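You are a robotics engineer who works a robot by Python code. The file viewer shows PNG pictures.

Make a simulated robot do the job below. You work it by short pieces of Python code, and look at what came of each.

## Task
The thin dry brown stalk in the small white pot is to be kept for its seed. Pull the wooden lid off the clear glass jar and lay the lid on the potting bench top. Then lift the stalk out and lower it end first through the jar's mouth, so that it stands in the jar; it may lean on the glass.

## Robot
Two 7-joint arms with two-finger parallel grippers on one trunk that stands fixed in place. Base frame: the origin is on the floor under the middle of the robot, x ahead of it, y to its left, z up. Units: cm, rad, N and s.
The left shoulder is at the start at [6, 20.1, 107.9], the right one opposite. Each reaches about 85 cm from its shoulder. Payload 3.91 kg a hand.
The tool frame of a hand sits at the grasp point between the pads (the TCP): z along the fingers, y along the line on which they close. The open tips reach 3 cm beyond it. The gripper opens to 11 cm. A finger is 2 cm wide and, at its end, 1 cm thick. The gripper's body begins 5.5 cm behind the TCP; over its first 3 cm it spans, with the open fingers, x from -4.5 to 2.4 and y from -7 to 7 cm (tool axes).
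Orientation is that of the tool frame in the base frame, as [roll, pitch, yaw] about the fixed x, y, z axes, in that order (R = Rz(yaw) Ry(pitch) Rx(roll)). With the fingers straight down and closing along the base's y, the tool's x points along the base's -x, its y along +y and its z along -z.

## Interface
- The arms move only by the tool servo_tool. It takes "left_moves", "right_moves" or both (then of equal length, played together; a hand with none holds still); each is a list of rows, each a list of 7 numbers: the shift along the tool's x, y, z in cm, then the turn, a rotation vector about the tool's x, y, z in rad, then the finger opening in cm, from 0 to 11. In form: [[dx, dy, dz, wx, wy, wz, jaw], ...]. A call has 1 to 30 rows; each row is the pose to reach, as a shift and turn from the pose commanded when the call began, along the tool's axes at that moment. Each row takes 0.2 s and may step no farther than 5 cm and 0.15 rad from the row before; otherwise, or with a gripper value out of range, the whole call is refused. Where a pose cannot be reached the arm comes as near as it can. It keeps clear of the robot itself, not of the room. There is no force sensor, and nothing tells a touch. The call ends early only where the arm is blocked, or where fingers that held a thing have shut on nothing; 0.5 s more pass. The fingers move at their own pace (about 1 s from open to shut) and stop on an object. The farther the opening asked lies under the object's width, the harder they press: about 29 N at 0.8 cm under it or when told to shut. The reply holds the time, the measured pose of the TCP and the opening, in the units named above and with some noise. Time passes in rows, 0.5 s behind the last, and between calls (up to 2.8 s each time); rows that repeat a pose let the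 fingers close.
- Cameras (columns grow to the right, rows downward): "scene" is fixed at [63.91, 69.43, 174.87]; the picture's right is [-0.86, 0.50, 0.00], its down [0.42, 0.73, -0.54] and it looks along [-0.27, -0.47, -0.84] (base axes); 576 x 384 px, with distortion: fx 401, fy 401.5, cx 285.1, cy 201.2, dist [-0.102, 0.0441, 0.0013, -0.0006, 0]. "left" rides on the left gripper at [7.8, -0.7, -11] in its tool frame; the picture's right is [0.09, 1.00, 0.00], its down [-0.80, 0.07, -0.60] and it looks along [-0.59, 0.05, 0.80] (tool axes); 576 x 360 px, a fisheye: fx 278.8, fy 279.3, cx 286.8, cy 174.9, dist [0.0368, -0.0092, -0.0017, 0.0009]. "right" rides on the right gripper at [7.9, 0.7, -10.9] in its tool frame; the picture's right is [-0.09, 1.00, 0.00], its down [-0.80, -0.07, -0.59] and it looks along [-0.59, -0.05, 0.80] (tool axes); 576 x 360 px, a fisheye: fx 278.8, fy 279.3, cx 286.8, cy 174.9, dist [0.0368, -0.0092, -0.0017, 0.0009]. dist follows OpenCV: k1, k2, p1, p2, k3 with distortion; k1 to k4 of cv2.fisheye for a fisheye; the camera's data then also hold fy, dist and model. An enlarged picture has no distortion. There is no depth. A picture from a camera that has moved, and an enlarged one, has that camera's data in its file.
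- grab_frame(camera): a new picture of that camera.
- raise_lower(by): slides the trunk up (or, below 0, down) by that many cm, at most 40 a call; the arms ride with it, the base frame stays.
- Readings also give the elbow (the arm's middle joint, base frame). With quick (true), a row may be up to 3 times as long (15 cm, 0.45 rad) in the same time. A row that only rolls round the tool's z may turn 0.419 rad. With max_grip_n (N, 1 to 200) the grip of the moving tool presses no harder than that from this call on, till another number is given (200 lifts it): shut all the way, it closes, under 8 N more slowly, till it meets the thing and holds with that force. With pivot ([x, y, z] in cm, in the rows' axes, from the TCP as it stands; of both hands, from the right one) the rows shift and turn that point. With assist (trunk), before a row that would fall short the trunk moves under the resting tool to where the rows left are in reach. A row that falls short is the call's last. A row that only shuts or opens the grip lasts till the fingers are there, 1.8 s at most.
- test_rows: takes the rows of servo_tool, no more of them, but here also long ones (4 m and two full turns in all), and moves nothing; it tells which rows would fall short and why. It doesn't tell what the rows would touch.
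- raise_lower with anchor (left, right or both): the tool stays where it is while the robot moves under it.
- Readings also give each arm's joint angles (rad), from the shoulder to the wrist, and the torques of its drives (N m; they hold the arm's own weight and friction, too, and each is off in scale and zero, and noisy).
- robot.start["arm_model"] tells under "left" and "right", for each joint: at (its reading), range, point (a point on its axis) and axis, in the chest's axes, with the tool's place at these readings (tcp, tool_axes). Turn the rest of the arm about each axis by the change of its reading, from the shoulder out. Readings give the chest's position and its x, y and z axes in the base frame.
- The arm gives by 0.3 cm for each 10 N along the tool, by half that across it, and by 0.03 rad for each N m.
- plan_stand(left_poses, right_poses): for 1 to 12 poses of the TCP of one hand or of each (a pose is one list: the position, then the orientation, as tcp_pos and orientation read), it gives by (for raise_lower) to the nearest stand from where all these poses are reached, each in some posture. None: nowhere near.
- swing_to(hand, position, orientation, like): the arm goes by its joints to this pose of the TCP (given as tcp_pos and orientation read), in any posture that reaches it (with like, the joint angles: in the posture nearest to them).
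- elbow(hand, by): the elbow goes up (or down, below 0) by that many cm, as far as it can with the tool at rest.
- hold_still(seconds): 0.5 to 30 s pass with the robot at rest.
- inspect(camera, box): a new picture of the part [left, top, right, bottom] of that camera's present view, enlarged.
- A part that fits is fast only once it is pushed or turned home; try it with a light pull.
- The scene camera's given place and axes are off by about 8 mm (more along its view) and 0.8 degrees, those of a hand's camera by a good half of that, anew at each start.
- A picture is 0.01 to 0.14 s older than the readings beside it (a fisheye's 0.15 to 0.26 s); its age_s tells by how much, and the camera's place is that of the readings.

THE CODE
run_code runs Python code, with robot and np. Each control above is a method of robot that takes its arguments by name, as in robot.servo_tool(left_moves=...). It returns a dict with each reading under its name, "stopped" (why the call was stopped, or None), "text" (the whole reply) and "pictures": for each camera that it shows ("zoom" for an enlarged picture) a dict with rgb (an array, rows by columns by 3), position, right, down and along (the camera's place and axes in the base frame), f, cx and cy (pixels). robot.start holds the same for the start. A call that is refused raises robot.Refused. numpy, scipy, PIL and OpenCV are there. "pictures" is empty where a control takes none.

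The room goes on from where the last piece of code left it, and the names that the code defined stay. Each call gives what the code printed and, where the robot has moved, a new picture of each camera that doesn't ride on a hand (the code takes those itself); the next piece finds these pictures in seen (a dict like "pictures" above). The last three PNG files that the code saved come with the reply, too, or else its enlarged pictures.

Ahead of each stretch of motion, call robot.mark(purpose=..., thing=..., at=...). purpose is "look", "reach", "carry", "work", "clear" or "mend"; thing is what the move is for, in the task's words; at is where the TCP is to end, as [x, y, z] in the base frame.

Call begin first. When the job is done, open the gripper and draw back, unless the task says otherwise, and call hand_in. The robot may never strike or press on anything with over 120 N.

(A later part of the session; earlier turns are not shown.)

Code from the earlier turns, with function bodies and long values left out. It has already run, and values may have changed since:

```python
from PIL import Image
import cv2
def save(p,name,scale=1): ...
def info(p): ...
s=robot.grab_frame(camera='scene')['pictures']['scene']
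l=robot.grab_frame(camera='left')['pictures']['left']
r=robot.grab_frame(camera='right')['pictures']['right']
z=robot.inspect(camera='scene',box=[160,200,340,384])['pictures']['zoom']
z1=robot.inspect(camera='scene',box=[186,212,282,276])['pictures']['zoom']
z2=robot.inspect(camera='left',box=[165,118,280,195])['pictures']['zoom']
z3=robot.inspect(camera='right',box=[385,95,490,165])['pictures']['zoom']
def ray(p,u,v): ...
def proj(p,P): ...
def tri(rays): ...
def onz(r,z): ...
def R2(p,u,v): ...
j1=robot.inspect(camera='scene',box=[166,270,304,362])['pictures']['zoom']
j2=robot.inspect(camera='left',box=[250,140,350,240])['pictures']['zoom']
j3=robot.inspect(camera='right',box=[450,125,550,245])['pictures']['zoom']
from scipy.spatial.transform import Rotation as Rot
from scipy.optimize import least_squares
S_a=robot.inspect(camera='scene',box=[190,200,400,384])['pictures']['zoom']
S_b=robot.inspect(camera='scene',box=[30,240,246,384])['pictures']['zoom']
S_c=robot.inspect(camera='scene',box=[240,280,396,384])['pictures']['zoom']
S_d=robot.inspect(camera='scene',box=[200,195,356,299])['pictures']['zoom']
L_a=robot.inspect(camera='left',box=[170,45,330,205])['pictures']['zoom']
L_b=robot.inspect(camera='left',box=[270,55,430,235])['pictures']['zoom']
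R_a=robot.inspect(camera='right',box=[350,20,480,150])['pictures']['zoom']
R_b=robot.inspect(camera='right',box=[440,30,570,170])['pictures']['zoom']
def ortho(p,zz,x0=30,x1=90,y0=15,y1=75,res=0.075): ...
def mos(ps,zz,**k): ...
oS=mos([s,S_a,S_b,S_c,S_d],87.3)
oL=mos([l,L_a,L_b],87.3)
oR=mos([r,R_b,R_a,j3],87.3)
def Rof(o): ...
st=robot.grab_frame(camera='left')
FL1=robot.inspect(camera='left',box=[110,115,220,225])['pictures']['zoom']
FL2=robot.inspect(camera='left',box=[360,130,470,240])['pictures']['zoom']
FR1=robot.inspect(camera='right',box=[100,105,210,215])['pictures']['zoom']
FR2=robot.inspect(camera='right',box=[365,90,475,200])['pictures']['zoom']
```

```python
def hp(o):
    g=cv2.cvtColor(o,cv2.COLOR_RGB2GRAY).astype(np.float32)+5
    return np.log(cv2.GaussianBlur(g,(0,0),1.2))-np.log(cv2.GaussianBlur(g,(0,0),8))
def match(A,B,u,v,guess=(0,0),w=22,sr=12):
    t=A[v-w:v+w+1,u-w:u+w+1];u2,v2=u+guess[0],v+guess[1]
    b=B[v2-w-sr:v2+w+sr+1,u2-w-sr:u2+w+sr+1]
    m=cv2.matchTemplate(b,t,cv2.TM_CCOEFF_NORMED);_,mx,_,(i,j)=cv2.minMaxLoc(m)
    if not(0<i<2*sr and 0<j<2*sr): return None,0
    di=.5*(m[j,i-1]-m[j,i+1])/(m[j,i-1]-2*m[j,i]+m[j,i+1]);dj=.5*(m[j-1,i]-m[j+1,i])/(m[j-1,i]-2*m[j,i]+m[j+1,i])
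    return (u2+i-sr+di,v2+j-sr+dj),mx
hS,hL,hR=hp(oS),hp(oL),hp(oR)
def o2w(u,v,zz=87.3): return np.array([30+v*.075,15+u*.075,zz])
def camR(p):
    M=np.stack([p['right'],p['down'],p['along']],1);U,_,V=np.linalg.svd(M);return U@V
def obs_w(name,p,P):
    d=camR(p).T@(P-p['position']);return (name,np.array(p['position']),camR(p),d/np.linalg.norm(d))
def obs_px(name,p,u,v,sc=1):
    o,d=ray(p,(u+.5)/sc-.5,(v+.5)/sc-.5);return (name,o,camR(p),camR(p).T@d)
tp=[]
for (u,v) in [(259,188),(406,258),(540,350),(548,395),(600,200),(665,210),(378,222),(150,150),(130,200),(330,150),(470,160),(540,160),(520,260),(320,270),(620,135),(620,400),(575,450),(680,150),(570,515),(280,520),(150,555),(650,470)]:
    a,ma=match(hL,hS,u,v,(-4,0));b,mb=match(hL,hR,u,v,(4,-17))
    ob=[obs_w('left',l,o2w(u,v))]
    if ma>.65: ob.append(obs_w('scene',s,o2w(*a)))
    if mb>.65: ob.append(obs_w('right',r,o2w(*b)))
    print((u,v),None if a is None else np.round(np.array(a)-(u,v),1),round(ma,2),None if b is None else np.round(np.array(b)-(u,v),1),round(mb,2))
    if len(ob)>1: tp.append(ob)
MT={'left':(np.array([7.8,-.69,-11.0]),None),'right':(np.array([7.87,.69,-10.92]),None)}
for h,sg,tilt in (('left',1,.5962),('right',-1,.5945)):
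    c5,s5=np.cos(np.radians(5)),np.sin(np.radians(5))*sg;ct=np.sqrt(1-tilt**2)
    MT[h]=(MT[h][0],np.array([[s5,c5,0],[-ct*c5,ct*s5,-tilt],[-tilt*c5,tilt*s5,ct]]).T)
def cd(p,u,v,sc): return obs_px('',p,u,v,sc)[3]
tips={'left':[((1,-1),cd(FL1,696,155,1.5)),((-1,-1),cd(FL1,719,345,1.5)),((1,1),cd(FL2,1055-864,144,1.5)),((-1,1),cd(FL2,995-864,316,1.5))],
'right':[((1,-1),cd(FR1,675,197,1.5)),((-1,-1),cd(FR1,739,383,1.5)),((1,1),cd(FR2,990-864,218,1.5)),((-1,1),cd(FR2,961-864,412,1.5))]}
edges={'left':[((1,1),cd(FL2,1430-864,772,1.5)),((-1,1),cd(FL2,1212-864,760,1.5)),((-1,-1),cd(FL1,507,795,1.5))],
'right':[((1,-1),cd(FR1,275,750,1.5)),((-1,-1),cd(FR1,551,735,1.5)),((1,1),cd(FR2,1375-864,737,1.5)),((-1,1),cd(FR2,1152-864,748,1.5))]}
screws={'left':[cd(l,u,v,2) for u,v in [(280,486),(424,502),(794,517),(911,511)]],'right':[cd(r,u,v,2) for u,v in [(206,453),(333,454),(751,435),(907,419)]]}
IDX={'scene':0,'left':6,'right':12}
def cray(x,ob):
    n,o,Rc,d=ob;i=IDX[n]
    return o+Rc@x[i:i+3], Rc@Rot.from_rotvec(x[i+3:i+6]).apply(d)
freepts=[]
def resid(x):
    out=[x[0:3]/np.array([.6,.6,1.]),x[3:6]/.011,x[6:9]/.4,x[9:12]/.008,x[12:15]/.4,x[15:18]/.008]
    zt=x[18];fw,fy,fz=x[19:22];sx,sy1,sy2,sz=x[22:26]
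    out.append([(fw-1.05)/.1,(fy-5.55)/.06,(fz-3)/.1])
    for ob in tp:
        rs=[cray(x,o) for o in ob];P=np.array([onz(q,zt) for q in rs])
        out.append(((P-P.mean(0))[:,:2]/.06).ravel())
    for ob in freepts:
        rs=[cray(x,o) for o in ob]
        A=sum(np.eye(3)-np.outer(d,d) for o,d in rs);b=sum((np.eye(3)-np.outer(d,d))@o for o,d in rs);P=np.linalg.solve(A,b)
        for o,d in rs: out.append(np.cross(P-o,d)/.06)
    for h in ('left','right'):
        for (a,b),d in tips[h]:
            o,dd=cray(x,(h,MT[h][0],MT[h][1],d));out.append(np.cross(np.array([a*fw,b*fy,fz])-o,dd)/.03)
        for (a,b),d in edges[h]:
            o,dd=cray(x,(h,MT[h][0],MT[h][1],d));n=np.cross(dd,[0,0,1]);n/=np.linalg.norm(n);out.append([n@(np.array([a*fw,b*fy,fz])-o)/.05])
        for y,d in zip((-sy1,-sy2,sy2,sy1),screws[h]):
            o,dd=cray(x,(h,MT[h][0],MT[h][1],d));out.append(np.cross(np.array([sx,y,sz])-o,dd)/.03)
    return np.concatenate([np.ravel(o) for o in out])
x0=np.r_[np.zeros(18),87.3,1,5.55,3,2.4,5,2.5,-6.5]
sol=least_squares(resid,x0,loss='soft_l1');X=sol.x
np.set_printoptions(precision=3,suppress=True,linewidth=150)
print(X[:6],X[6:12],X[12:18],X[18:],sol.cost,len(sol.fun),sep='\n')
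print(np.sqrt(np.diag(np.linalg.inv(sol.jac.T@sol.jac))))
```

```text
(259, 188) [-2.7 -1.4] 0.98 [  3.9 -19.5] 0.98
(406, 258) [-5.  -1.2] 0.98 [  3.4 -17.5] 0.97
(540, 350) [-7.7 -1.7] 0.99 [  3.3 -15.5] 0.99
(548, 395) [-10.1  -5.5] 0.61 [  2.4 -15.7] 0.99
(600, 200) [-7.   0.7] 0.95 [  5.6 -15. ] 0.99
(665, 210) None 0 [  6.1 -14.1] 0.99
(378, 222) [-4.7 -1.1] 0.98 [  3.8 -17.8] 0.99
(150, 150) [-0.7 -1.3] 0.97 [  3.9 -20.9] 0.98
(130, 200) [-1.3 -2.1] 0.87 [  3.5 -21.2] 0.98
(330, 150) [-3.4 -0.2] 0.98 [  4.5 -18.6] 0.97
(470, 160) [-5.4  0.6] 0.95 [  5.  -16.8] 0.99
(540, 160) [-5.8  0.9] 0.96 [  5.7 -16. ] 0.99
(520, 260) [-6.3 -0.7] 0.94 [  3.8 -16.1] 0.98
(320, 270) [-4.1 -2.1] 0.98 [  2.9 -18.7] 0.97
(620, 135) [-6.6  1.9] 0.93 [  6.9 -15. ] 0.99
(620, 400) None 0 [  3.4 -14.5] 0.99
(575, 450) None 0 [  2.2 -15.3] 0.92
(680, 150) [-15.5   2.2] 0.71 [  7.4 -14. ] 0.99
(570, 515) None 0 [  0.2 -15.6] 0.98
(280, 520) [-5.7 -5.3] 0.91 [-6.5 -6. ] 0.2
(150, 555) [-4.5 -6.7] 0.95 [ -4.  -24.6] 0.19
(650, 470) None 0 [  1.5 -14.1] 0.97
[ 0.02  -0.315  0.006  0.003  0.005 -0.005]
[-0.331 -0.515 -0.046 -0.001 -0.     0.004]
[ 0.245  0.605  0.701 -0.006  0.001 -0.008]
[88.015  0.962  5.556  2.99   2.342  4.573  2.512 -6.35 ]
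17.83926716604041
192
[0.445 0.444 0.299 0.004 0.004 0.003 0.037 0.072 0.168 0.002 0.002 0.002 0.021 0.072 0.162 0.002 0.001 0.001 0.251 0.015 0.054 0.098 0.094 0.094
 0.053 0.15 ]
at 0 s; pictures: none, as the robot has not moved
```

```python
tp[17]=[o for o in tp[17] if o[0]!='scene']
sol=least_squares(resid,X,loss='soft_l1');X=sol.x;print(X[:6],X[6:12],X[12:18],X[18:],sol.cost,sep='\n')
def cor(p,n):
    q=dict(p);i=IDX[n];Rc=camR(p);q['position']=np.array(p['position'])+Rc@X[i:i+3]
    R_=Rc@Rot.from_rotvec(X[i+3:i+6]).as_matrix();q['right'],q['down'],q['along']=R_.T;return q
def rr(p,n,pts,sc=2): 
    q=cor(p,n);return [ray(q,(u+.5)/sc-.5,(v+.5)/sc-.5) for u,v in pts]
def fitcirc(rs,x0,zfix=None):
    f=lambda c:[np.linalg.norm(onz(q,c[2] if zfix is None else zfix)[:2]-c[:2])-c[3] for q in rs]
    so=least_squares(f,x0);return so.x,np.abs(so.fun).max()
lidtop=rr(j1,'scene',[(565,82),(440,118),(350,212),(322,320),(345,420),(420,500),(540,532),(660,495),(745,405),(778,290),(745,180),(670,110)])+rr(j2,'left',[(580,772),(430,800),(300,890),(740,808),(860,905),(897,1000),(249,1020)])+rr(j3,'right',[(520,822),(650,792),(780,718),(857,600),(420,810),(700,517),(560,557),(430,660)])
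print('lid top',fitcirc(lidtop,[60,45,105,5]))
lidbot=rr(j1,'scene',[(540,549),(440,527),(660,513),(740,440)])+rr(j2,'left',[(580,708),(450,727),(340,778),(700,724),(810,782),(275,850),(865,845)])+rr(j3,'right',[(680,479),(560,503),(450,555),(370,625)])
print('lid bottom',fitcirc(lidbot,[60,45,105,5]))
jarbot=rr(j1,'scene',[(620,713),(540,697),(700,692),(760,647)])+rr(j2,'left',[(540,128),(420,160),(340,214),(660,153),(740,218)])
print('jar bottom',fitcirc(jarbot,[60,45,88,5]),fitcirc(jarbot,[60,45,88,5],88.2))
potrim=rr(z1,'scene',[(580,97),(430,138),(320,240),(275,380),(310,505),(720,128),(820,220),(862,345),(835,465)])+rr(z2,'left',[(610,903),(450,868),(340,782),(760,852),(835,765),(850,690)])+rr(z3,'right',[(780,690),(750,790),(690,870),(750,590)])
print('pot rim outer',fitcirc(potrim,[53,29,98,5]))
potin=rr(z1,'scene',[(560,595),(440,572),(350,505),(680,565),(780,490),(835,400)])+rr(z2,'left',[(540,463),(430,480),(660,490),(760,562),(810,640)])+rr(z3,'right',[(590,535),(480,557),(400,595),(680,555)])
print('pot rim inner',fitcirc(potin,[53,29,98,5]))
potbot=rr(z2,'left',[(640,252),(560,272),(740,278),(810,340)])+rr(z3,'right',[(300,376),(220,396),(165,435),(370,383)])+rr(j1,'scene',[(585,60),(520,35),(690,22)])
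print('pot bottom',fitcirc(potbot,[53,29,88,5]))
print('stalk low',tri(rr(z1,'scene',[(477,521)])+rr(z2,'left',[(535,476)])))
# stalk: intersect rays with the other view's polyline
def poly_int(q,rs):
    o,d=q;out=[]
    for (o1,d1),(o2,d2) in zip(rs[:-1],rs[1:]):
        n=np.cross(d1,d2);t=n@(o1-o)/(n@d);P=o+t*d
        ab=np.linalg.lstsq(np.stack([d1,d2],1),P-o1,rcond=None)[0];out.append((P.round(2),round(ab[1]/ab.sum(),2)))
    return min(out,key=lambda a:abs(a[1]-.5))
sS=rr(z1,'scene',[(477,521),(580,513),(680,500),(765,493)]);sL=rr(z2,'left',[(535,476),(600,507),(665,533),(750,557),(780,585)]);sR=rr(z3,'right',[(430,632),(520,630),(590,627),(660,631),(708,648)])
for q in sR: print('R x S',poly_int(q,sS),' R x L',poly_int(q,sL))
for q in sS: print('S x L',poly_int(q,sL),' S x R',poly_int(q,sR))
print('kink',tri([sS[3],sL[3],sR[3]]))
```

```text
[ 0.128 -0.166  0.112  0.004  0.004 -0.005]
[-0.335 -0.5   -0.049 -0.     0.     0.004]
[ 0.243  0.62   0.699 -0.005  0.002 -0.008]
[88.01   0.962  5.556  2.987  2.332  4.576  2.514 -6.354]
7.607175069748038
lid top (array([ 60.06 ,  44.986, 105.877,   4.918]), np.float64(0.29705516683528543))
lid bottom (array([ 60.077,  44.943, 104.504,   4.989]), np.float64(0.05706024939849996))
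jar bottom (array([60.063, 45.035, 88.147,  4.855]), np.float64(0.08293382530080251)) (array([ 60.053,  45.031, 435.197,   4.872]), np.float64(0.08721633043959987))
pot rim outer (array([53.087, 29.979, 98.872,  5.209]), np.float64(0.1438424309565951))
pot rim inner (array([53.002, 29.999, 99.196,  4.852]), np.float64(0.08166979557365295))
pot bottom (array([53.085, 29.942, 88.33 ,  3.797]), np.float64(0.07927247601625975))
stalk low (array([54.86, 27.1 , 88.49]), [0.01, 0.01])
R x S (array([52.66, 31.04, 94.04]), np.float64(0.6))  R x L (array([52.69, 31.07, 93.98]), np.float64(0.07))
R x S (array([52.  , 32.03, 95.39]), np.float64(0.12))  R x L (array([52.05, 32.08, 95.3 ]), np.float64(0.53))
R x S (array([51.51, 32.77, 96.34]), np.float64(0.57))  R x L (array([51.49, 32.75, 96.37]), np.float64(0.83))
R x S (array([51.15, 33.46, 97.32]), np.float64(0.94))  R x L (array([51.09, 33.38, 97.44]), np.float64(0.35))
R x S (array([51.13, 33.9 , 98.12]), np.float64(1.06))  R x L (array([51.15, 33.94, 98.08]), np.float64(1.2))
S x L (array([54.86, 27.12, 88.52]), np.float64(0.02))  S x R (array([54.95, 27.51, 89.32]), np.float64(-3.28))
S x L (array([53.47, 29.72, 92.14]), np.float64(0.33))  S x R (array([53.49, 29.81, 92.33]), np.float64(-1.21))
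S x L (array([52.13, 31.81, 95.09]), np.float64(0.38))  S x R (array([52.13, 31.83, 95.12]), np.float64(0.8))
S x L (array([51.15, 33.71, 97.79]), np.float64(0.87))  S x R (array([51.14, 33.68, 97.73]), np.float64(0.5))
kink (array([51.05, 33.35, 97.32]), [0.13, 0.2, 0.12])
at 0 s; pictures: none, as the robot has not moved
```

```python
def toolpt(h,p,u,v,sc,xx):
    o,d=cray(X,(h,MT[h][0],MT[h][1],cd(p,u,v,sc)));return o+d*(xx-o[0])/d[0]
for u,v in [(1093,144),(1150,158),(1180,188),(1260,305),(1300,328),(1345,337),(1440,470),(1520,570),(1665,755)]:
    print((u,v),toolpt('left',FL2,u-864,v,1.5,.9),toolpt('left',FL2,u-864,v,1.5,.6))
R0=np.diag([-1.,1,-1])
def Rtool(yaw,tilt=0):
    # yaw (deg) from the default; tilt>0: the wrist leans toward the tool's +x (camera side)
    return Rot.from_euler('z',yaw,degrees=True).as_matrix()@R0@Rot.from_euler('y',-tilt,degrees=True).as_matrix()
def pose(P,Rm): return [float(a) for a in P]+[float(a) for a in Rot.from_matrix(Rm).as_euler('xyz')]
print(Rtool(0,15))
PS={'lidpre':pose([60.06,45,112],Rtool(25)),'lid':pose([60.06,45,107.7],Rtool(25)),'lidput':pose([48,56,92.5],Rtool(25)),
'stalkpre':pose([51.8,32.2,110],Rtool(119,0)),'stalk':pose([51.8,32.2,98.7],Rtool(119,-5)),'over':pose([60,45,118.5],Rtool(40,18)),'in':pose([61,46,100],Rtool(40,15))}
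for k,v in PS.items(): print(k,robot.plan_stand(left_poses=[v])['text'])
print(robot.plan_stand(left_poses=list(PS.values())))
```

```text
(1093, 144) [0.9   5.988 3.153] [0.6   6.278 3.724]
(1150, 158) [0.9   6.462 2.963] [0.6   6.771 3.526]
(1180, 188) [0.9   6.549 2.441] [0.6   6.862 2.983]
(1260, 305) [0.9   6.523 0.606] [0.6   6.835 1.073]
(1300, 328) [0.9   6.728 0.31 ] [0.6   7.048 0.765]
(1345, 337) [0.9   7.059 0.226] [0.6   7.393 0.677]
(1440, 470) [ 0.9    7.016 -1.403] [ 0.6    7.347 -1.019]
(1520, 570) [ 0.9    7.05  -2.429] [ 0.6    7.384 -2.087]
(1665, 755) [ 0.9    7.084 -4.005] [ 0.6    7.419 -3.728]
[[-0.966  0.     0.259]
 [ 0.     1.     0.   ]
 [-0.259  0.    -0.966]]
lidpre by: None
lid by: None
lidput by: 0.0
stalkpre by: 0.0
stalk by: 0.0
over by: 0.0
in by: 0.0
{'stopped': None, 'text': 'by: None', 'by': None, 'pictures': {}}
at 0 s; pictures: scene
```

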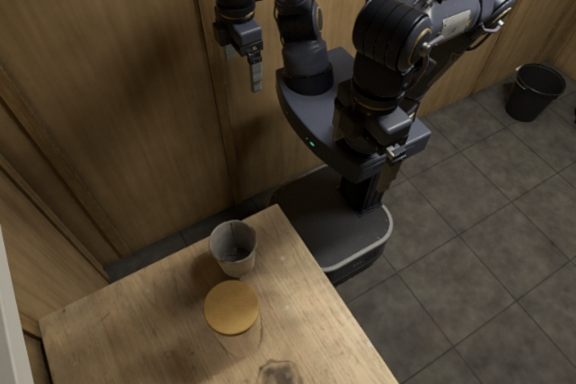

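```python
CUR={'left':(np.array([32.7,40.6,127.8]),Rof(robot.start['left_orientation']))}
def row(P,Rm,jaw,h='left'):
    P0,Q=CUR[h];return [float(a) for a in np.r_[Q.T@(np.array(P)-P0),Rot.from_matrix(Q.T@Rm).as_rotvec(),jaw]]
for t in (0,5,10,15,20):
    for zz in (107.5,112):
        print(t,zz,robot.plan_stand(left_poses=[pose([60.06,45,zz],Rtool(25,t))])['text'],'|',robot.test_rows(left_moves=[row([60.06,45,zz],Rtool(25,t),11)])['text'])
```

```text
0 107.5 by: None | every row is in reach
0 112 by: None | every row is in reach
5 107.5 by: 0.0 | every row is in reach
5 112 by: None | every row is in reach
10 107.5 by: 0.0 | every row is in reach
10 112 by: 0.0 | every row is in reach
15 107.5 by: 0.0 | every row is in reach
15 112 by: 0.0 | every row is in reach
20 107.5 by: 0.0 | every row is in reach
20 112 by: 0.0 | every row is in reach
at 0 s; pictures: scene
```

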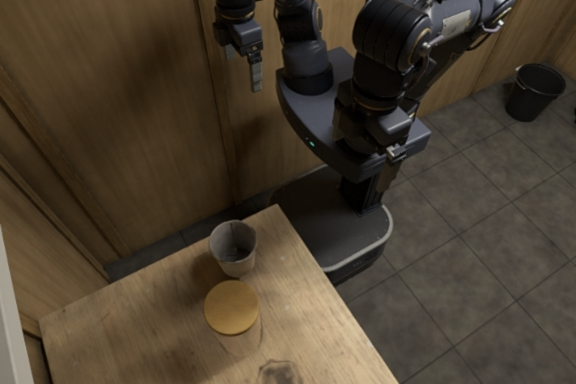

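```python
from scipy.spatial.transform import Slerp
from math import comb
LAST={}
def toolpose(p,h='left'):
    Rc=camR(p);Q=Rc@MT[h][1].T;return np.array(p['position'])-Q@MT[h][0],Q
print(toolpose(l))
CUR['left']=toolpose(l);JAW={'left':11.}
def path(ctrl,Rm,jaw=None,n=None,h='left',v=3.5,w=.12,rspan=(0,1),jspan=(0,1)):
    P0,Q=CUR[h];C=np.array([P0]+[np.array(c,float) for c in ctrl]);k=len(C)-1
    j0=JAW[h];jaw=j0 if jaw is None else jaw
    ts=np.linspace(0,1,400);B=sum(comb(k,i)*(ts**i*(1-ts)**(k-i))[:,None]*C[i] for i in range(k+1))
    L=np.r_[0,np.cumsum(np.linalg.norm(np.diff(B,axis=0),axis=1))]+ts*1e-9
    sl=Slerp([0,1],Rot.from_matrix([Q,Rm]));ang=Rot.from_matrix(Q.T@Rm).magnitude()
    if n is None: n=int(max(3,np.ceil(1.34*L[-1]/v),np.ceil(1.34*ang/w/(rspan[1]-rspan[0]))))
    a=.25
    def ease(t): return t*t/(2*a*(1-a)) if t<a else (1-(1-t)**2/(2*a*(1-a)) if t>1-a else (t-a/2)/(1-a))
    out=[]
    for i in range(1,n+1):
        e=ease(i/n);P=np.array([np.interp(e*L[-1],L,B[:,c]) for c in range(3)])
        f=lambda sp:float(np.clip((e-sp[0])/(sp[1]-sp[0]),0,1))
        out.append((P,sl(f(rspan)).as_matrix(),j0+(jaw-j0)*f(jspan)))
    return out
def run(ps,h='left',test=False,**k):
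    rows=[row(P,Rm,j,h) for P,Rm,j in ps]
    if test: return robot.test_rows(**{h+'_moves':rows})['text']
    res=robot.servo_tool(**{h+'_moves':rows},**k);LAST['r']=res
    CUR[h]=(ps[-1][0],ps[-1][1]);JAW[h]=ps[-1][2]
    print('rows',len(rows),'stopped',res['stopped'],'cmd',ps[-1][0],Rot.from_matrix(ps[-1][1]).as_euler('xyz'))
    print('\n'.join(t for t in res['text'].split('\n') if not t.startswith('right' if h=='left' else 'left')))
    return res
RL=Rtool(25,5)
JC=np.array([60.07,44.97])
def tcp_for_tip(tip,Rm): return np.array(tip,float)-3*Rm[:,2]
pre=tcp_for_tip([*JC,108.0],RL)
ps=path([[56,44.2,119],pre],RL)
tt=run(ps,test=True);print(tt)
if 'every row' in tt:
    robot.mark(purpose='reach',thing='wooden lid',at=[float(a) for a in tcp_for_tip([*JC,104.8],RL)])
    run(ps)
    l2=robot.grab_frame(camera='left')['pictures']['left'];print(toolpose(l2))
    k2=robot.inspect(camera='left',box=[170,30,410,250])['pictures']['zoom']
    save(l2,'z1.png',2);save(k2,'z2.png',2)
```

```text
(array([ 32.783,  40.631, 127.801]), array([[-1.   , -0.   , -0.002],
       [-0.   ,  1.   ,  0.   ],
       [ 0.002,  0.   , -1.   ]]))
every row is in reach
rows 13 stopped None cmd [ 59.833  44.859 110.989] [ 3.142  0.087 -2.705]
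t: 3.8
left_tcp_pos: [59.51, 44.75, 111.28]
left_orientation: [3.14, 0.086, -2.705]
left_grip_width: 11.0
left_joint angles: [0.265, 0.744, -0.003, 0.644, -0.347, 1.567, 0.122]
left_joint torques: [-5.76, -16.86, 1.53, -5.72, -0.15, -0.12, 0.01]
left_elbow: [28.23, 34.19, 129.51]
left joints allow a turn about the tool's z of: [3.142, -2.967]
trunk travel left (down, up): [-52.3, 6.7]
chest position: [0.18, 0.18, 107.92]
chest axes: [[1.0, 0.0, -0.0021], [0.0, 1.0, -0.0011], [0.0021, 0.0011, 1.0]]
(array([ 59.423,  44.8  , 111.106]), array([[-0.903, -0.423,  0.077],
       [-0.422,  0.906,  0.035],
       [-0.084, -0.001, -0.996]]))
at 4 s; pictures: scene, z1.png, z2.png
```

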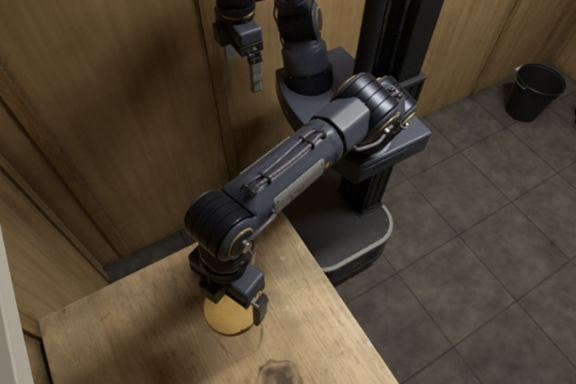

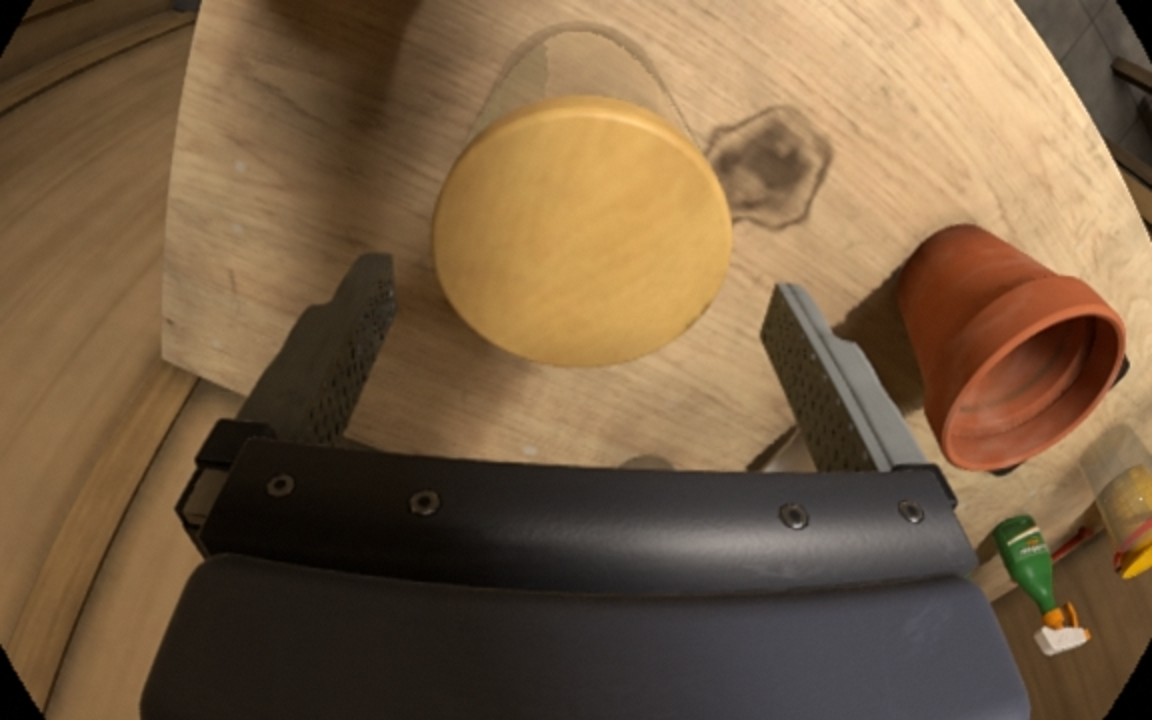

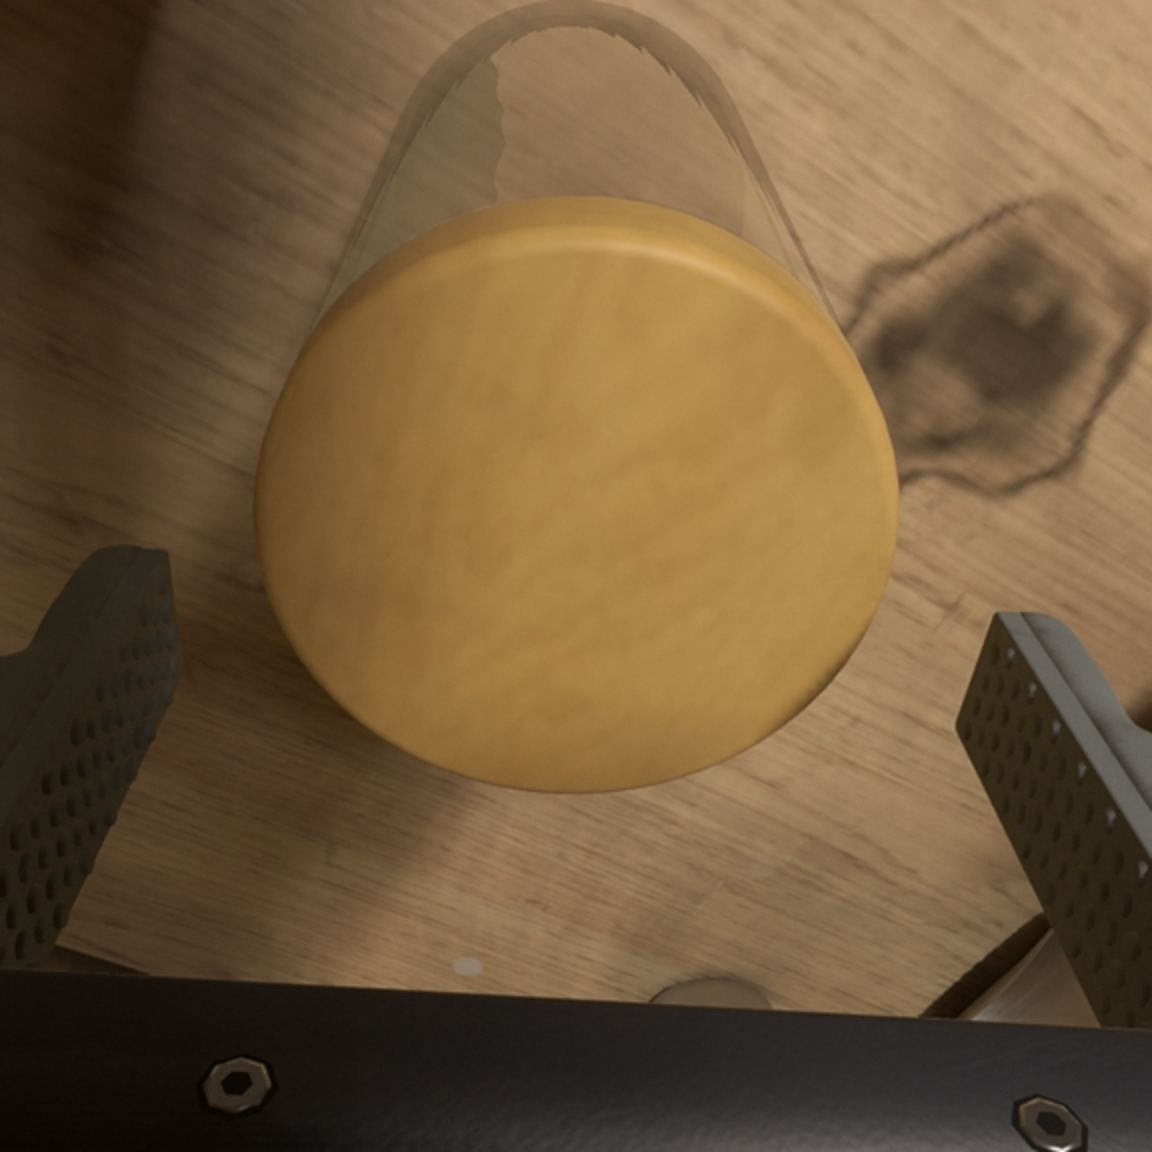

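```python
k2a=robot.inspect(camera='left',box=[80,0,230,130])['pictures']['zoom']
k2b=robot.inspect(camera='left',box=[330,0,480,130])['pictures']['zoom']
print(k2['position'],k2a['position'],l2['position'])
def addmatches(pics,name,base,refs,pts,thr=.8):
    zt=X[18];cp=[cor(p,name) for p in pics];A=hp(mos(cp,zt));cb=cor(base,name)
    RF=[(n,b,cor(b,n),hp(mos([cor(p,n) for p in pp],zt))) for n,b,pp in refs]
    def ob(n,raw,c,P):
        d=camR(c).T@(P-c['position']);return (n,np.array(raw['position']),camR(raw),d/np.linalg.norm(d))
    new=[]
    for u,v in pts:
        o=[ob(name,base,cb,o2w(u,v,zt))];msg=[]
        for n,b,c,B in RF:
            a,m=match(A,B,u,v,sr=9)
            if m>thr: o.append(ob(n,b,c,o2w(*a,zt)));msg.append((n,np.round((np.array(a)-(u,v))*.075,2),round(m,2)))
        if len(o)>1: new.append(o);print((u,v),msg)
    return new
REFS=[('scene',s,[s,S_a,S_b,S_c,S_d]),('left',l,[l,L_a,L_b]),('right',r,[r,R_b,R_a,j3])]
Image.fromarray(mos([cor(p,'left') for p in (l2,k2,k2a,k2b)],X[18])).save('z1.png')
new=addmatches([l2,k2,k2a,k2b],'left',l2,REFS,[(u,v) for u in range(120,720,60) for v in range(160,760,60)])
```

```text
[ 51.83  40.5  121.41] [ 51.83  40.5  121.41] [ 51.83  40.5  121.41]
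(120, 460) [('scene', array([-0.08,  0.15]), 0.93)]
(120, 520) [('scene', array([-0.06,  0.15]), 0.99), ('left', array([-0.09,  0.16]), 0.94)]
(120, 580) [('scene', array([-0.03,  0.16]), 0.98), ('left', array([-0.18,  0.14]), 0.87)]
(120, 640) [('scene', array([-0.  ,  0.16]), 0.98)]
(120, 700) [('scene', array([-0.01,  0.15]), 0.98)]
(180, 460) [('scene', array([-0.  ,  0.14]), 0.94)]
(180, 520) [('scene', array([-0.07,  0.16]), 0.97), ('left', array([-0.04,  0.16]), 0.87)]
(180, 580) [('scene', array([-0.01,  0.16]), 0.98)]
(180, 640) [('scene', array([-0.02,  0.16]), 0.98)]
(180, 700) [('scene', array([-0.  ,  0.16]), 0.96)]
(240, 460) [('scene', array([-0.04,  0.17]), 0.84)]
(240, 520) [('scene', array([-0.03,  0.15]), 0.81), ('left', array([-0.02,  0.15]), 0.82)]
(240, 640) [('scene', array([0.04, 0.17]), 0.93)]
(300, 460) [('left', array([0.06, 0.16]), 0.81)]
(300, 520) [('scene', array([0.08, 0.17]), 0.87), ('left', array([0.06, 0.18]), 0.83)]
(480, 280) [('scene', array([0.08, 0.1 ]), 0.97), ('left', array([0.08, 0.1 ]), 0.97), ('right', array([0.09, 0.11]), 0.9)]
(480, 340) [('scene', array([0.09, 0.13]), 0.81), ('left', array([0.08, 0.13]), 0.84), ('right', array([0.05, 0.16]), 0.83)]
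(540, 220) [('scene', array([0.12, 0.07]), 0.97), ('left', array([0.12, 0.07]), 0.99), ('right', array([0.11, 0.08]), 0.99)]
(540, 280) [('scene', array([0.12, 0.1 ]), 0.97), ('left', array([0.11, 0.1 ]), 0.97), ('right', array([0.1 , 0.13]), 0.95)]
(540, 340) [('scene', array([0.08, 0.11]), 0.99), ('left', array([0.1 , 0.17]), 0.99), ('right', array([0.13, 0.14]), 1.0)]
(600, 220) [('scene', array([0.15, 0.07]), 0.96), ('left', array([0.15, 0.08]), 1.0), ('right', array([0.14, 0.09]), 0.99)]
(600, 280) [('left', array([0.13, 0.11]), 0.97), ('right', array([0.13, 0.11]), 0.96)]
(600, 340) [('left', array([0.13, 0.17]), 1.0), ('right', array([0.15, 0.16]), 1.0)]
(600, 400) [('left', array([0.15, 0.17]), 0.98), ('right', array([0.13, 0.2 ]), 0.98)]
(600, 640) [('left', array([0.09, 0.26]), 0.92)]
(660, 220) [('left', array([0.18, 0.07]), 1.0), ('right', array([0.16, 0.09]), 0.99)]
(660, 280) [('right', array([0.15, 0.14]), 0.97)]
(660, 340) [('right', array([0.17, 0.16]), 0.99)]
(660, 400) [('right', array([0.16, 0.18]), 0.96)]
(660, 580) [('left', array([0.14, 0.24]), 0.98)]
(660, 640) [('left', array([0.14, 0.27]), 0.97)]
at 4 s; pictures: z1.png
```

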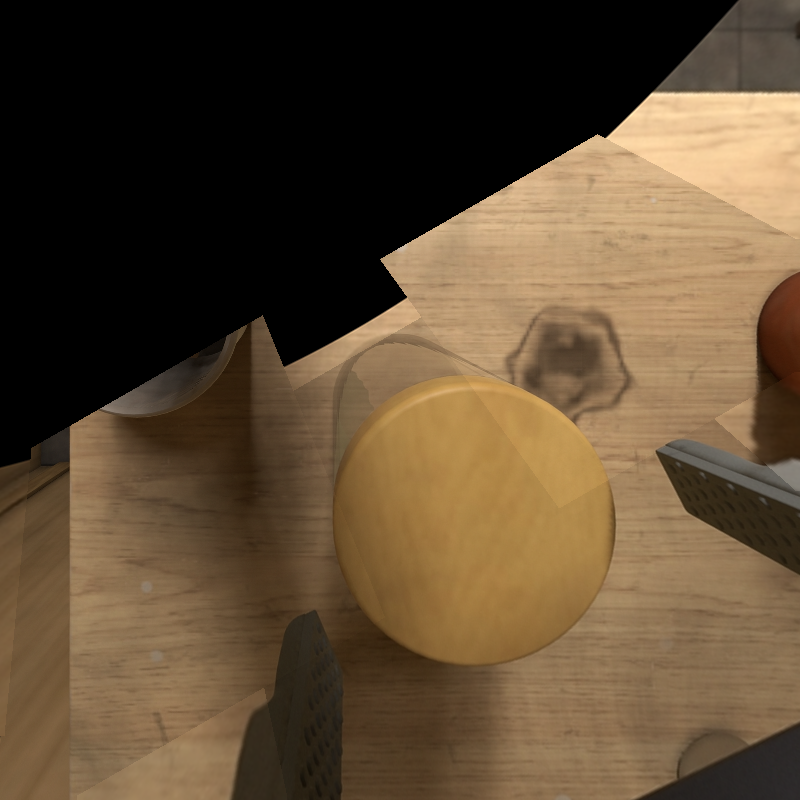

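```python
tp+=new
sol=least_squares(resid,X,loss='soft_l1');X=sol.x;print(X[:6],X[6:12],X[12:18],X[18:],sol.cost,sep='\n')
lb2=rr(k2,'left',[(580,196),(460,214),(370,266),(700,220),(790,275)])
lt2=rr(k2,'left',[(575,794),(450,773),(340,704),(275,610),(700,771),(800,706),(870,620)])
lidbot=rr(j1,'scene',[(540,549),(440,527),(660,513),(740,440)])+rr(j2,'left',[(580,708),(450,727),(340,778),(700,724),(810,782),(275,850),(865,845)])+rr(j3,'right',[(680,479),(560,503),(450,555),(370,625)])
lidtop=rr(j1,'scene',[(565,82),(440,118),(350,212),(745,180),(670,110)])+rr(j3,'right',[(520,822),(650,792),(780,718),(420,810)])
print(fitcirc(lidbot+lb2,[60,45,105,5]));print(fitcirc(lidtop+lt2,[60,45,105,5]))
print(fitcirc(lb2,[60,45,105,5],104.5),fitcirc(lt2,[60,45,105,5],105.9))
for q in rr(k2,'left',[(254,510),(899,510)]):
    o,d=q;n=np.array([-d[1],d[0]]);n/=np.linalg.norm(n);print('side dist',n@(JC-o[:2]))
plug=rr(j2,'left',[(580,686),(480,697),(400,730),(680,700),(760,738)])+rr(j3,'right',[(620,470),(520,492),(420,545),(350,610)])
print('plug',fitcirc(plug,[60,45,103,4.5]))
print('terracotta base',[onz(q,88) for q in rr(l2,'left',[(960,226),(900,280)])])
```

```text
[ 0.292 -0.149  0.433  0.004  0.003 -0.004]
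[-0.305 -0.442  0.094  0.004 -0.001  0.004]
[ 0.253  0.645  0.837 -0.001  0.    -0.009]
[87.795  0.953  5.508  2.988  2.325  4.494  2.469 -6.323]
16.466924516714506
(array([ 59.991,  44.885, 104.311,   4.974]), np.float64(0.04270144493909189))
(array([ 59.907,  44.876, 105.749,   4.842]), np.float64(0.05845144004340419))
(array([ 59.844,  44.864, -24.124,   4.898]), np.float64(0.014909230041076249)) (array([ 59.828,  44.863, 105.999,   4.77 ]), np.float64(0.05923280766534855))
side dist 4.687187806598413
side dist -4.775229442653561
plug (array([ 59.991,  44.918, 103.216,   4.425]), np.float64(0.027189384498694125))
terracotta base [array([51.37, 73.38, 88.  ]), array([57.798, 72.695, 88.   ])]
at 4 s; pictures: none, as the robot has not moved
```

```python
JC=np.array([59.92,44.88])
CUR['left']=(np.array([59.45,44.78,111.15]),CUR['left'][1])
g=tcp_for_tip([*JC,104.7],RL)
robot.mark(purpose='reach',thing='wooden lid',at=[float(a) for a in g])
ps=path([g],RL,n=4)+[(g,RL,9.0)]
run(ps)
l3=robot.grab_frame(camera='left')['pictures']['left'];print(toolpose(l3))
k3=robot.inspect(camera='scene',box=[166,270,304,362])['pictures']['zoom']
save(l3,'z1.png',2);save(k3,'z2.png',2)
```

```text
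rows 5 stopped None cmd [ 59.683  44.769 107.689] [ 3.142  0.087 -2.705]
t: 6.2
left_tcp_pos: [59.85, 44.66, 107.77]
left_orientation: [-3.14, 0.084, -2.705]
left_grip_width: 9.86
left_joint angles: [0.283, 0.754, -0.005, 0.731, -0.34, 1.468, 0.138]
left_joint torques: [-6.54, -15.56, 2.14, -6.13, 0.23, -0.4, -0.02]
left_elbow: [28.35, 34.99, 128.79]
left joints allow a turn about the tool's z of: [3.316, -2.967]
trunk travel left (down, up): [-52.3, 6.7]
chest position: [0.16, 0.19, 107.92]
chest axes: [[1.0, 0.0, -0.0019], [-0.0001, 1.0, -0.0012], [0.0019, 0.0012, 1.0]]
(array([ 59.862,  44.678, 107.653]), array([[-0.903, -0.424,  0.076],
       [-0.423,  0.906,  0.033],
       [-0.083, -0.002, -0.997]]))
at 6 s; pictures: scene, z1.png, z2.png
```

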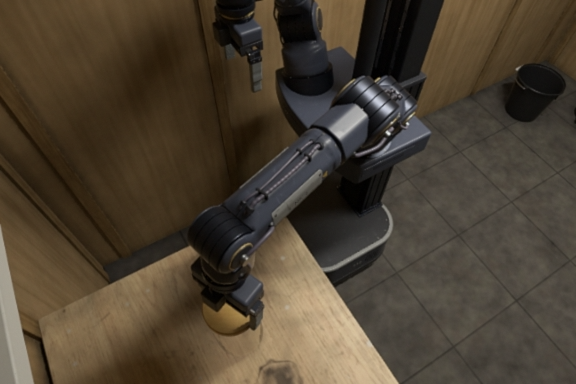

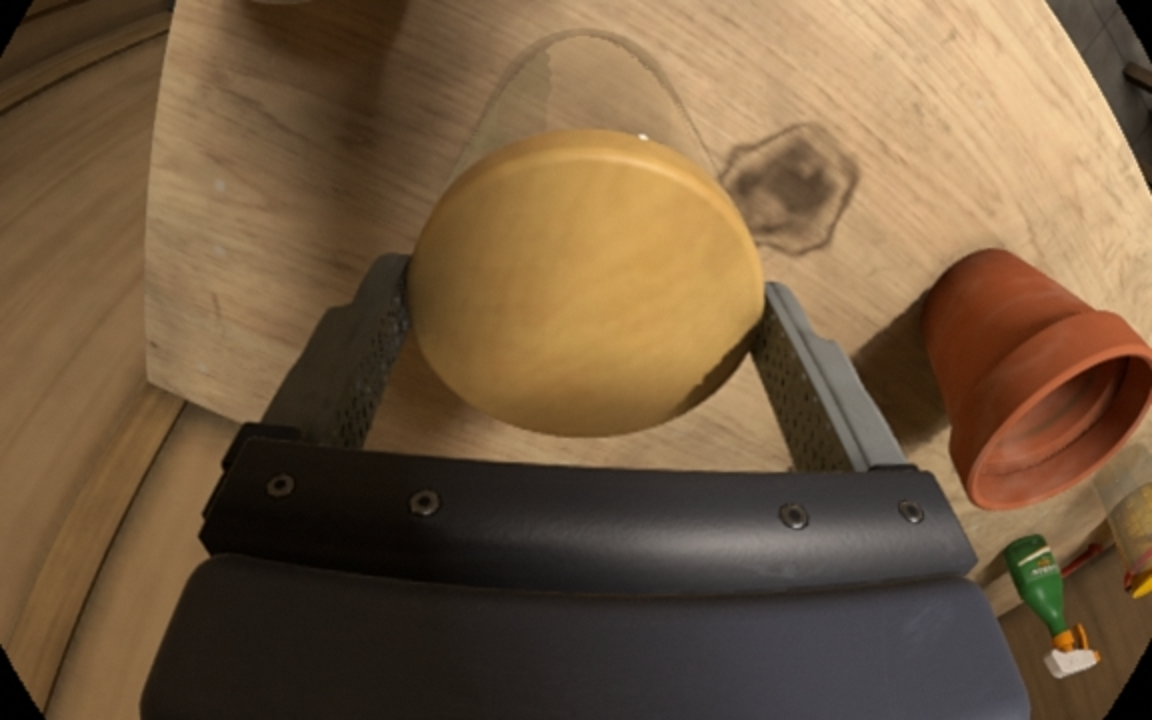

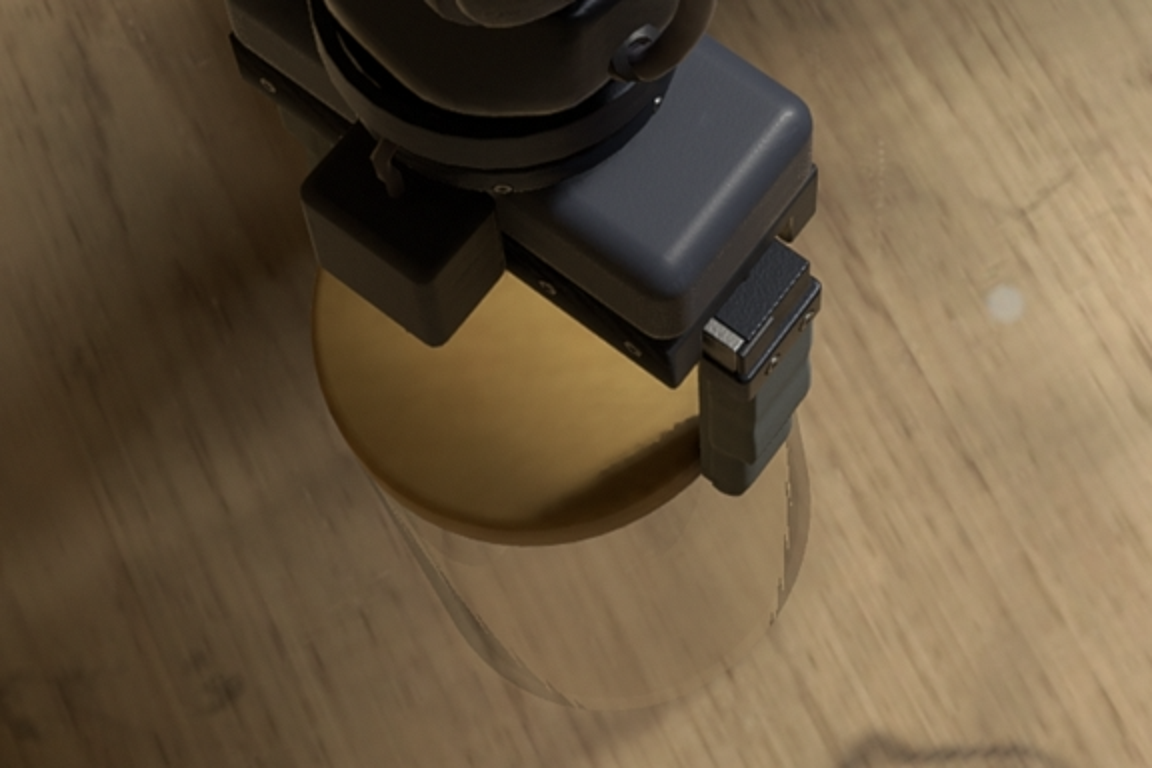

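```python
up=g+[0,0,1.4]
robot.mark(purpose='work',thing='wooden lid',at=[float(a) for a in up])
run(path([up],RL,n=5))
l4=robot.grab_frame(camera='left')['pictures']['left'];print(toolpose(l4))
k4=robot.inspect(camera='scene',box=[166,270,304,362])['pictures']['zoom']
save(l4,'z1.png',2);save(k4,'z2.png',2)
```

```text
rows 5 stopped None cmd [ 59.683  44.769 109.089] [ 3.142  0.087 -2.705]
t: 7.6
left_tcp_pos: [59.92, 44.65, 109.01]
left_orientation: [-3.135, 0.092, -2.704]
left_grip_width: 9.86
left_joint angles: [0.278, 0.749, -0.005, 0.698, -0.339, 1.501, 0.133]
left_joint torques: [-5.61, -16.47, 1.77, -6.49, -0.1, -0.01, -0.07]
left_elbow: [27.95, 34.22, 129.22]
left joints allow a turn about the tool's z of: [3.316, -2.967]
trunk travel left (down, up): [-52.3, 6.7]
chest position: [0.19, 0.18, 107.92]
chest axes: [[1.0, 0.0, -0.0021], [0.0, 1.0, -0.0012], [0.0021, 0.0012, 1.0]]
(array([ 59.892,  44.628, 109.015]), array([[-0.902, -0.423,  0.081],
       [-0.422,  0.906,  0.031],
       [-0.087, -0.007, -0.996]]))
at 8 s; pictures: scene, z1.png, z2.png
```

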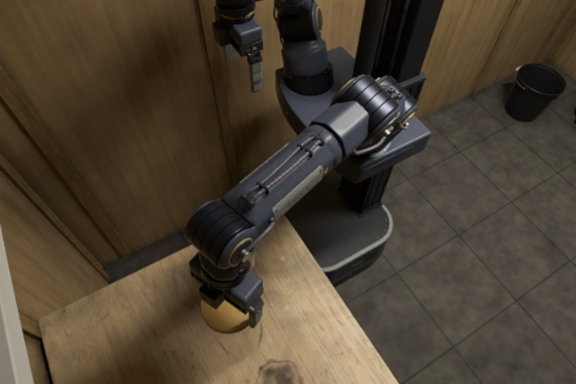

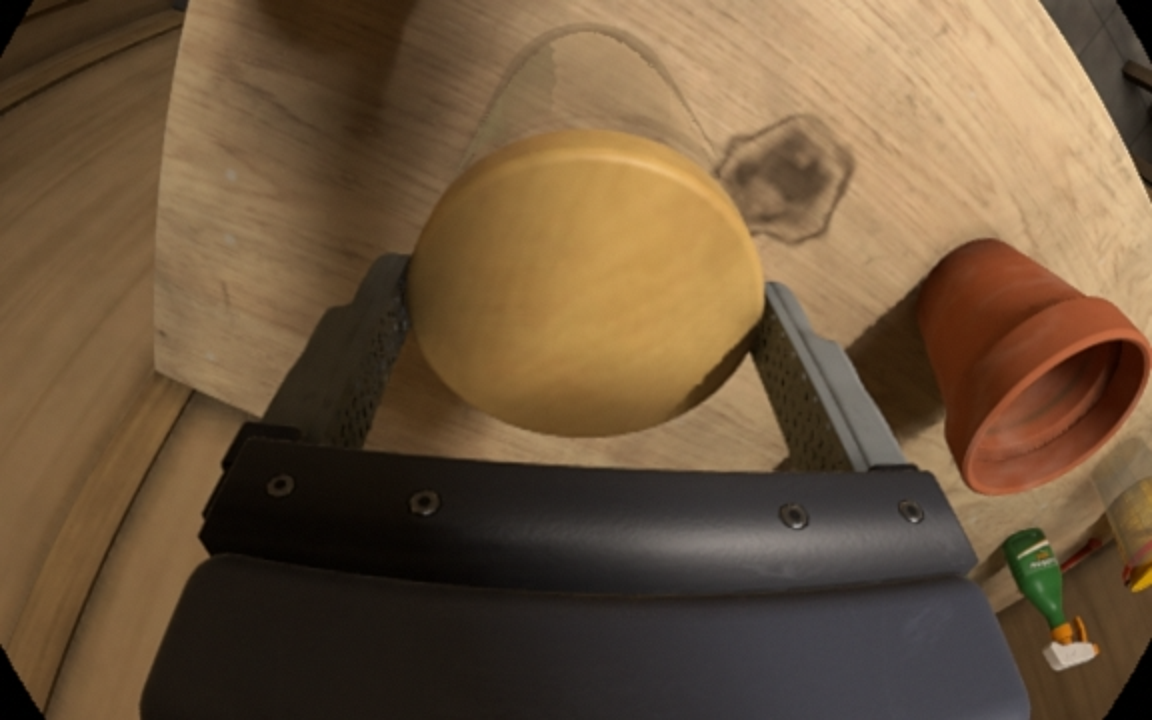

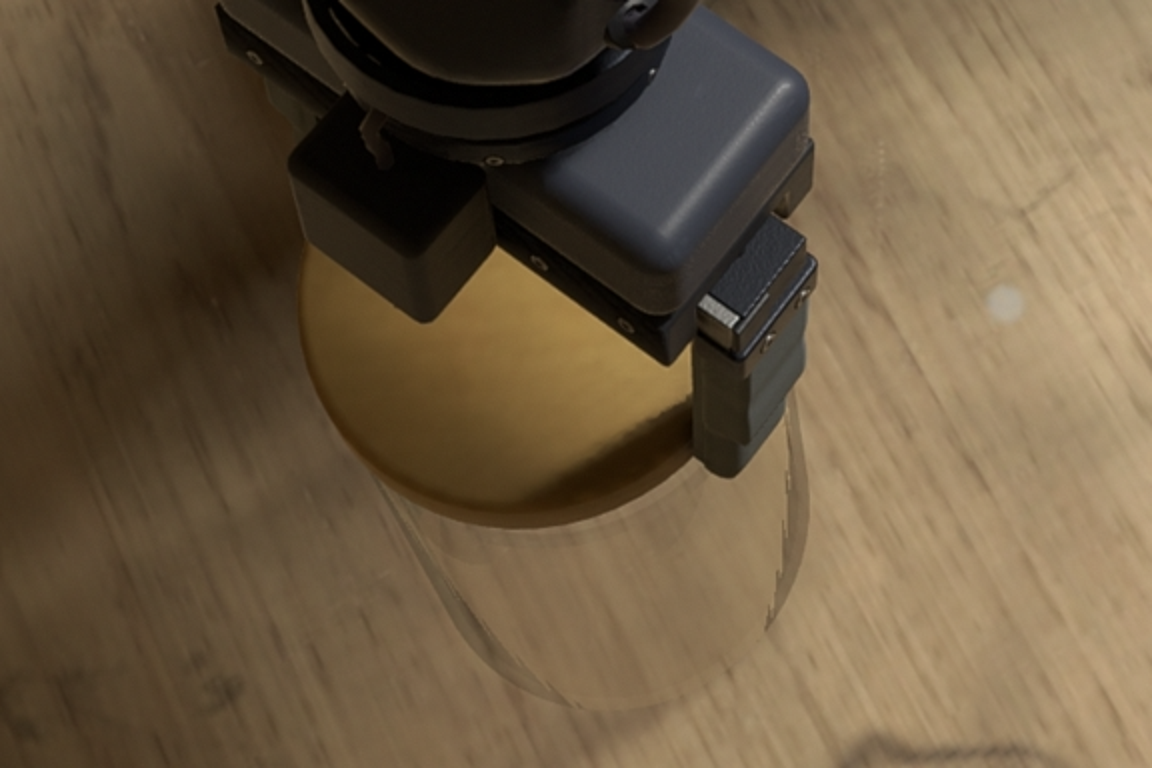

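```python
RP=Rtool(45,5)
put=np.array([46.6,57,92.28])
ps=path([up+[0,0,5],[53,51,114],[46,57.5,113],[46.6,57,106],put+[0,0,1.0]],RP,rspan=(.1,.8),v=3.0)
ps+=[(put+[0,0,.5],RP,9.),(put+[0,0,.2],RP,9.),(put,RP,9.)]
for P,Rm,j in ps:
    c=P+3*Rm[:,2];print(P,'lid-jar gap',round(np.linalg.norm(c[:2]-JC)-10,1),'plug over rim',round(c[2]-1.5-104.4,1))
tt=run(ps,test=True);print(tt)
ok=all((np.linalg.norm((P+3*Rm[:,2])[:2]-JC)-10>2) or (P[2]-3-1.5-104.4>.4) for P,Rm,j in ps)
if 'every row' in tt and ok:
    robot.mark(purpose='carry',thing='wooden lid',at=[float(a) for a in put])
    run(ps)
    l5=robot.grab_frame(camera='left')['pictures']['left'];print(toolpose(l5))
    k5=robot.inspect(camera='scene',box=[200,260,386,384])['pictures']['zoom']
    r5=robot.inspect(camera='right',box=[470,50,560,140])['pictures']['zoom']
    save(l5,'z1.png',2);save(k5,'z2.png',2);save(r5,'z3.png',2)
```

```text
[ 59.669  44.783 109.448] lid-jar gap -10.0 plug over rim 0.6
[ 59.434  45.002 110.471] lid-jar gap -9.7 plug over rim 1.6
[ 58.509  45.863 111.723] lid-jar gap -8.4 plug over rim 2.8
[ 56.785  47.47  112.577] lid-jar gap -6.0 plug over rim 3.7
[ 54.689  49.423 112.805] lid-jar gap -3.2 plug over rim 3.9
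[ 52.603  51.368 112.451] lid-jar gap -0.3 plug over rim 3.6
[ 50.624  53.214 111.49 ] lid-jar gap 2.4 plug over rim 2.6
[ 48.924  54.803 109.815] lid-jar gap 4.8 plug over rim 0.9
[ 47.718  55.933 107.473] lid-jar gap 6.4 plug over rim -1.4
[ 47.04   56.574 104.756] lid-jar gap 7.4 plug over rim -4.1
[ 46.726  56.873 101.912] lid-jar gap 7.8 plug over rim -7.0
[46.614 56.983 99.038] lid-jar gap 8.0 plug over rim -9.9
[46.595 57.003 96.519] lid-jar gap 8.0 plug over rim -12.4
[46.598 57.002 94.72 ] lid-jar gap 8.0 plug over rim -14.2
[46.6  57.   93.64] lid-jar gap 8.0 plug over rim -15.2
[46.6  57.   93.28] lid-jar gap 8.0 plug over rim -15.6
[46.6  57.   92.78] lid-jar gap 8.0 plug over rim -16.1
[46.6  57.   92.48] lid-jar gap 8.0 plug over rim -16.4
[46.6  57.   92.28] lid-jar gap 8.0 plug over rim -16.6
every row is in reach
rows 19 stopped None cmd [46.6  57.   92.28] [-3.142  0.087 -2.356]
t: 11.8
left_tcp_pos: [46.83, 56.77, 92.29]
left_orientation: [-3.135, 0.088, -2.358]
left_grip_width: 9.86
left_joint angles: [0.628, 0.667, -0.082, 1.225, -0.269, 0.951, 0.213]
left_joint torques: [-3.5, -16.17, 1.8, -5.34, -0.13, -0.18, -0.05]
left_elbow: [23.03, 40.79, 128.64]
left joints allow a turn about the tool's z of: [3.491, -3.491]
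trunk travel left (down, up): [-52.3, 6.7]
chest position: [0.14, 0.21, 107.96]
chest axes: [[1.0, 0.0, -0.0017], [0.0, 1.0, -0.0014], [0.0017, 0.0014, 1.0]]
(array([46.955, 56.809, 92.084]), array([[-0.705, -0.707,  0.063],
       [-0.704,  0.708,  0.056],
       [-0.084, -0.005, -0.996]]))
at 12 s; pictures: scene, z1.png, z2.png, z3.png
```

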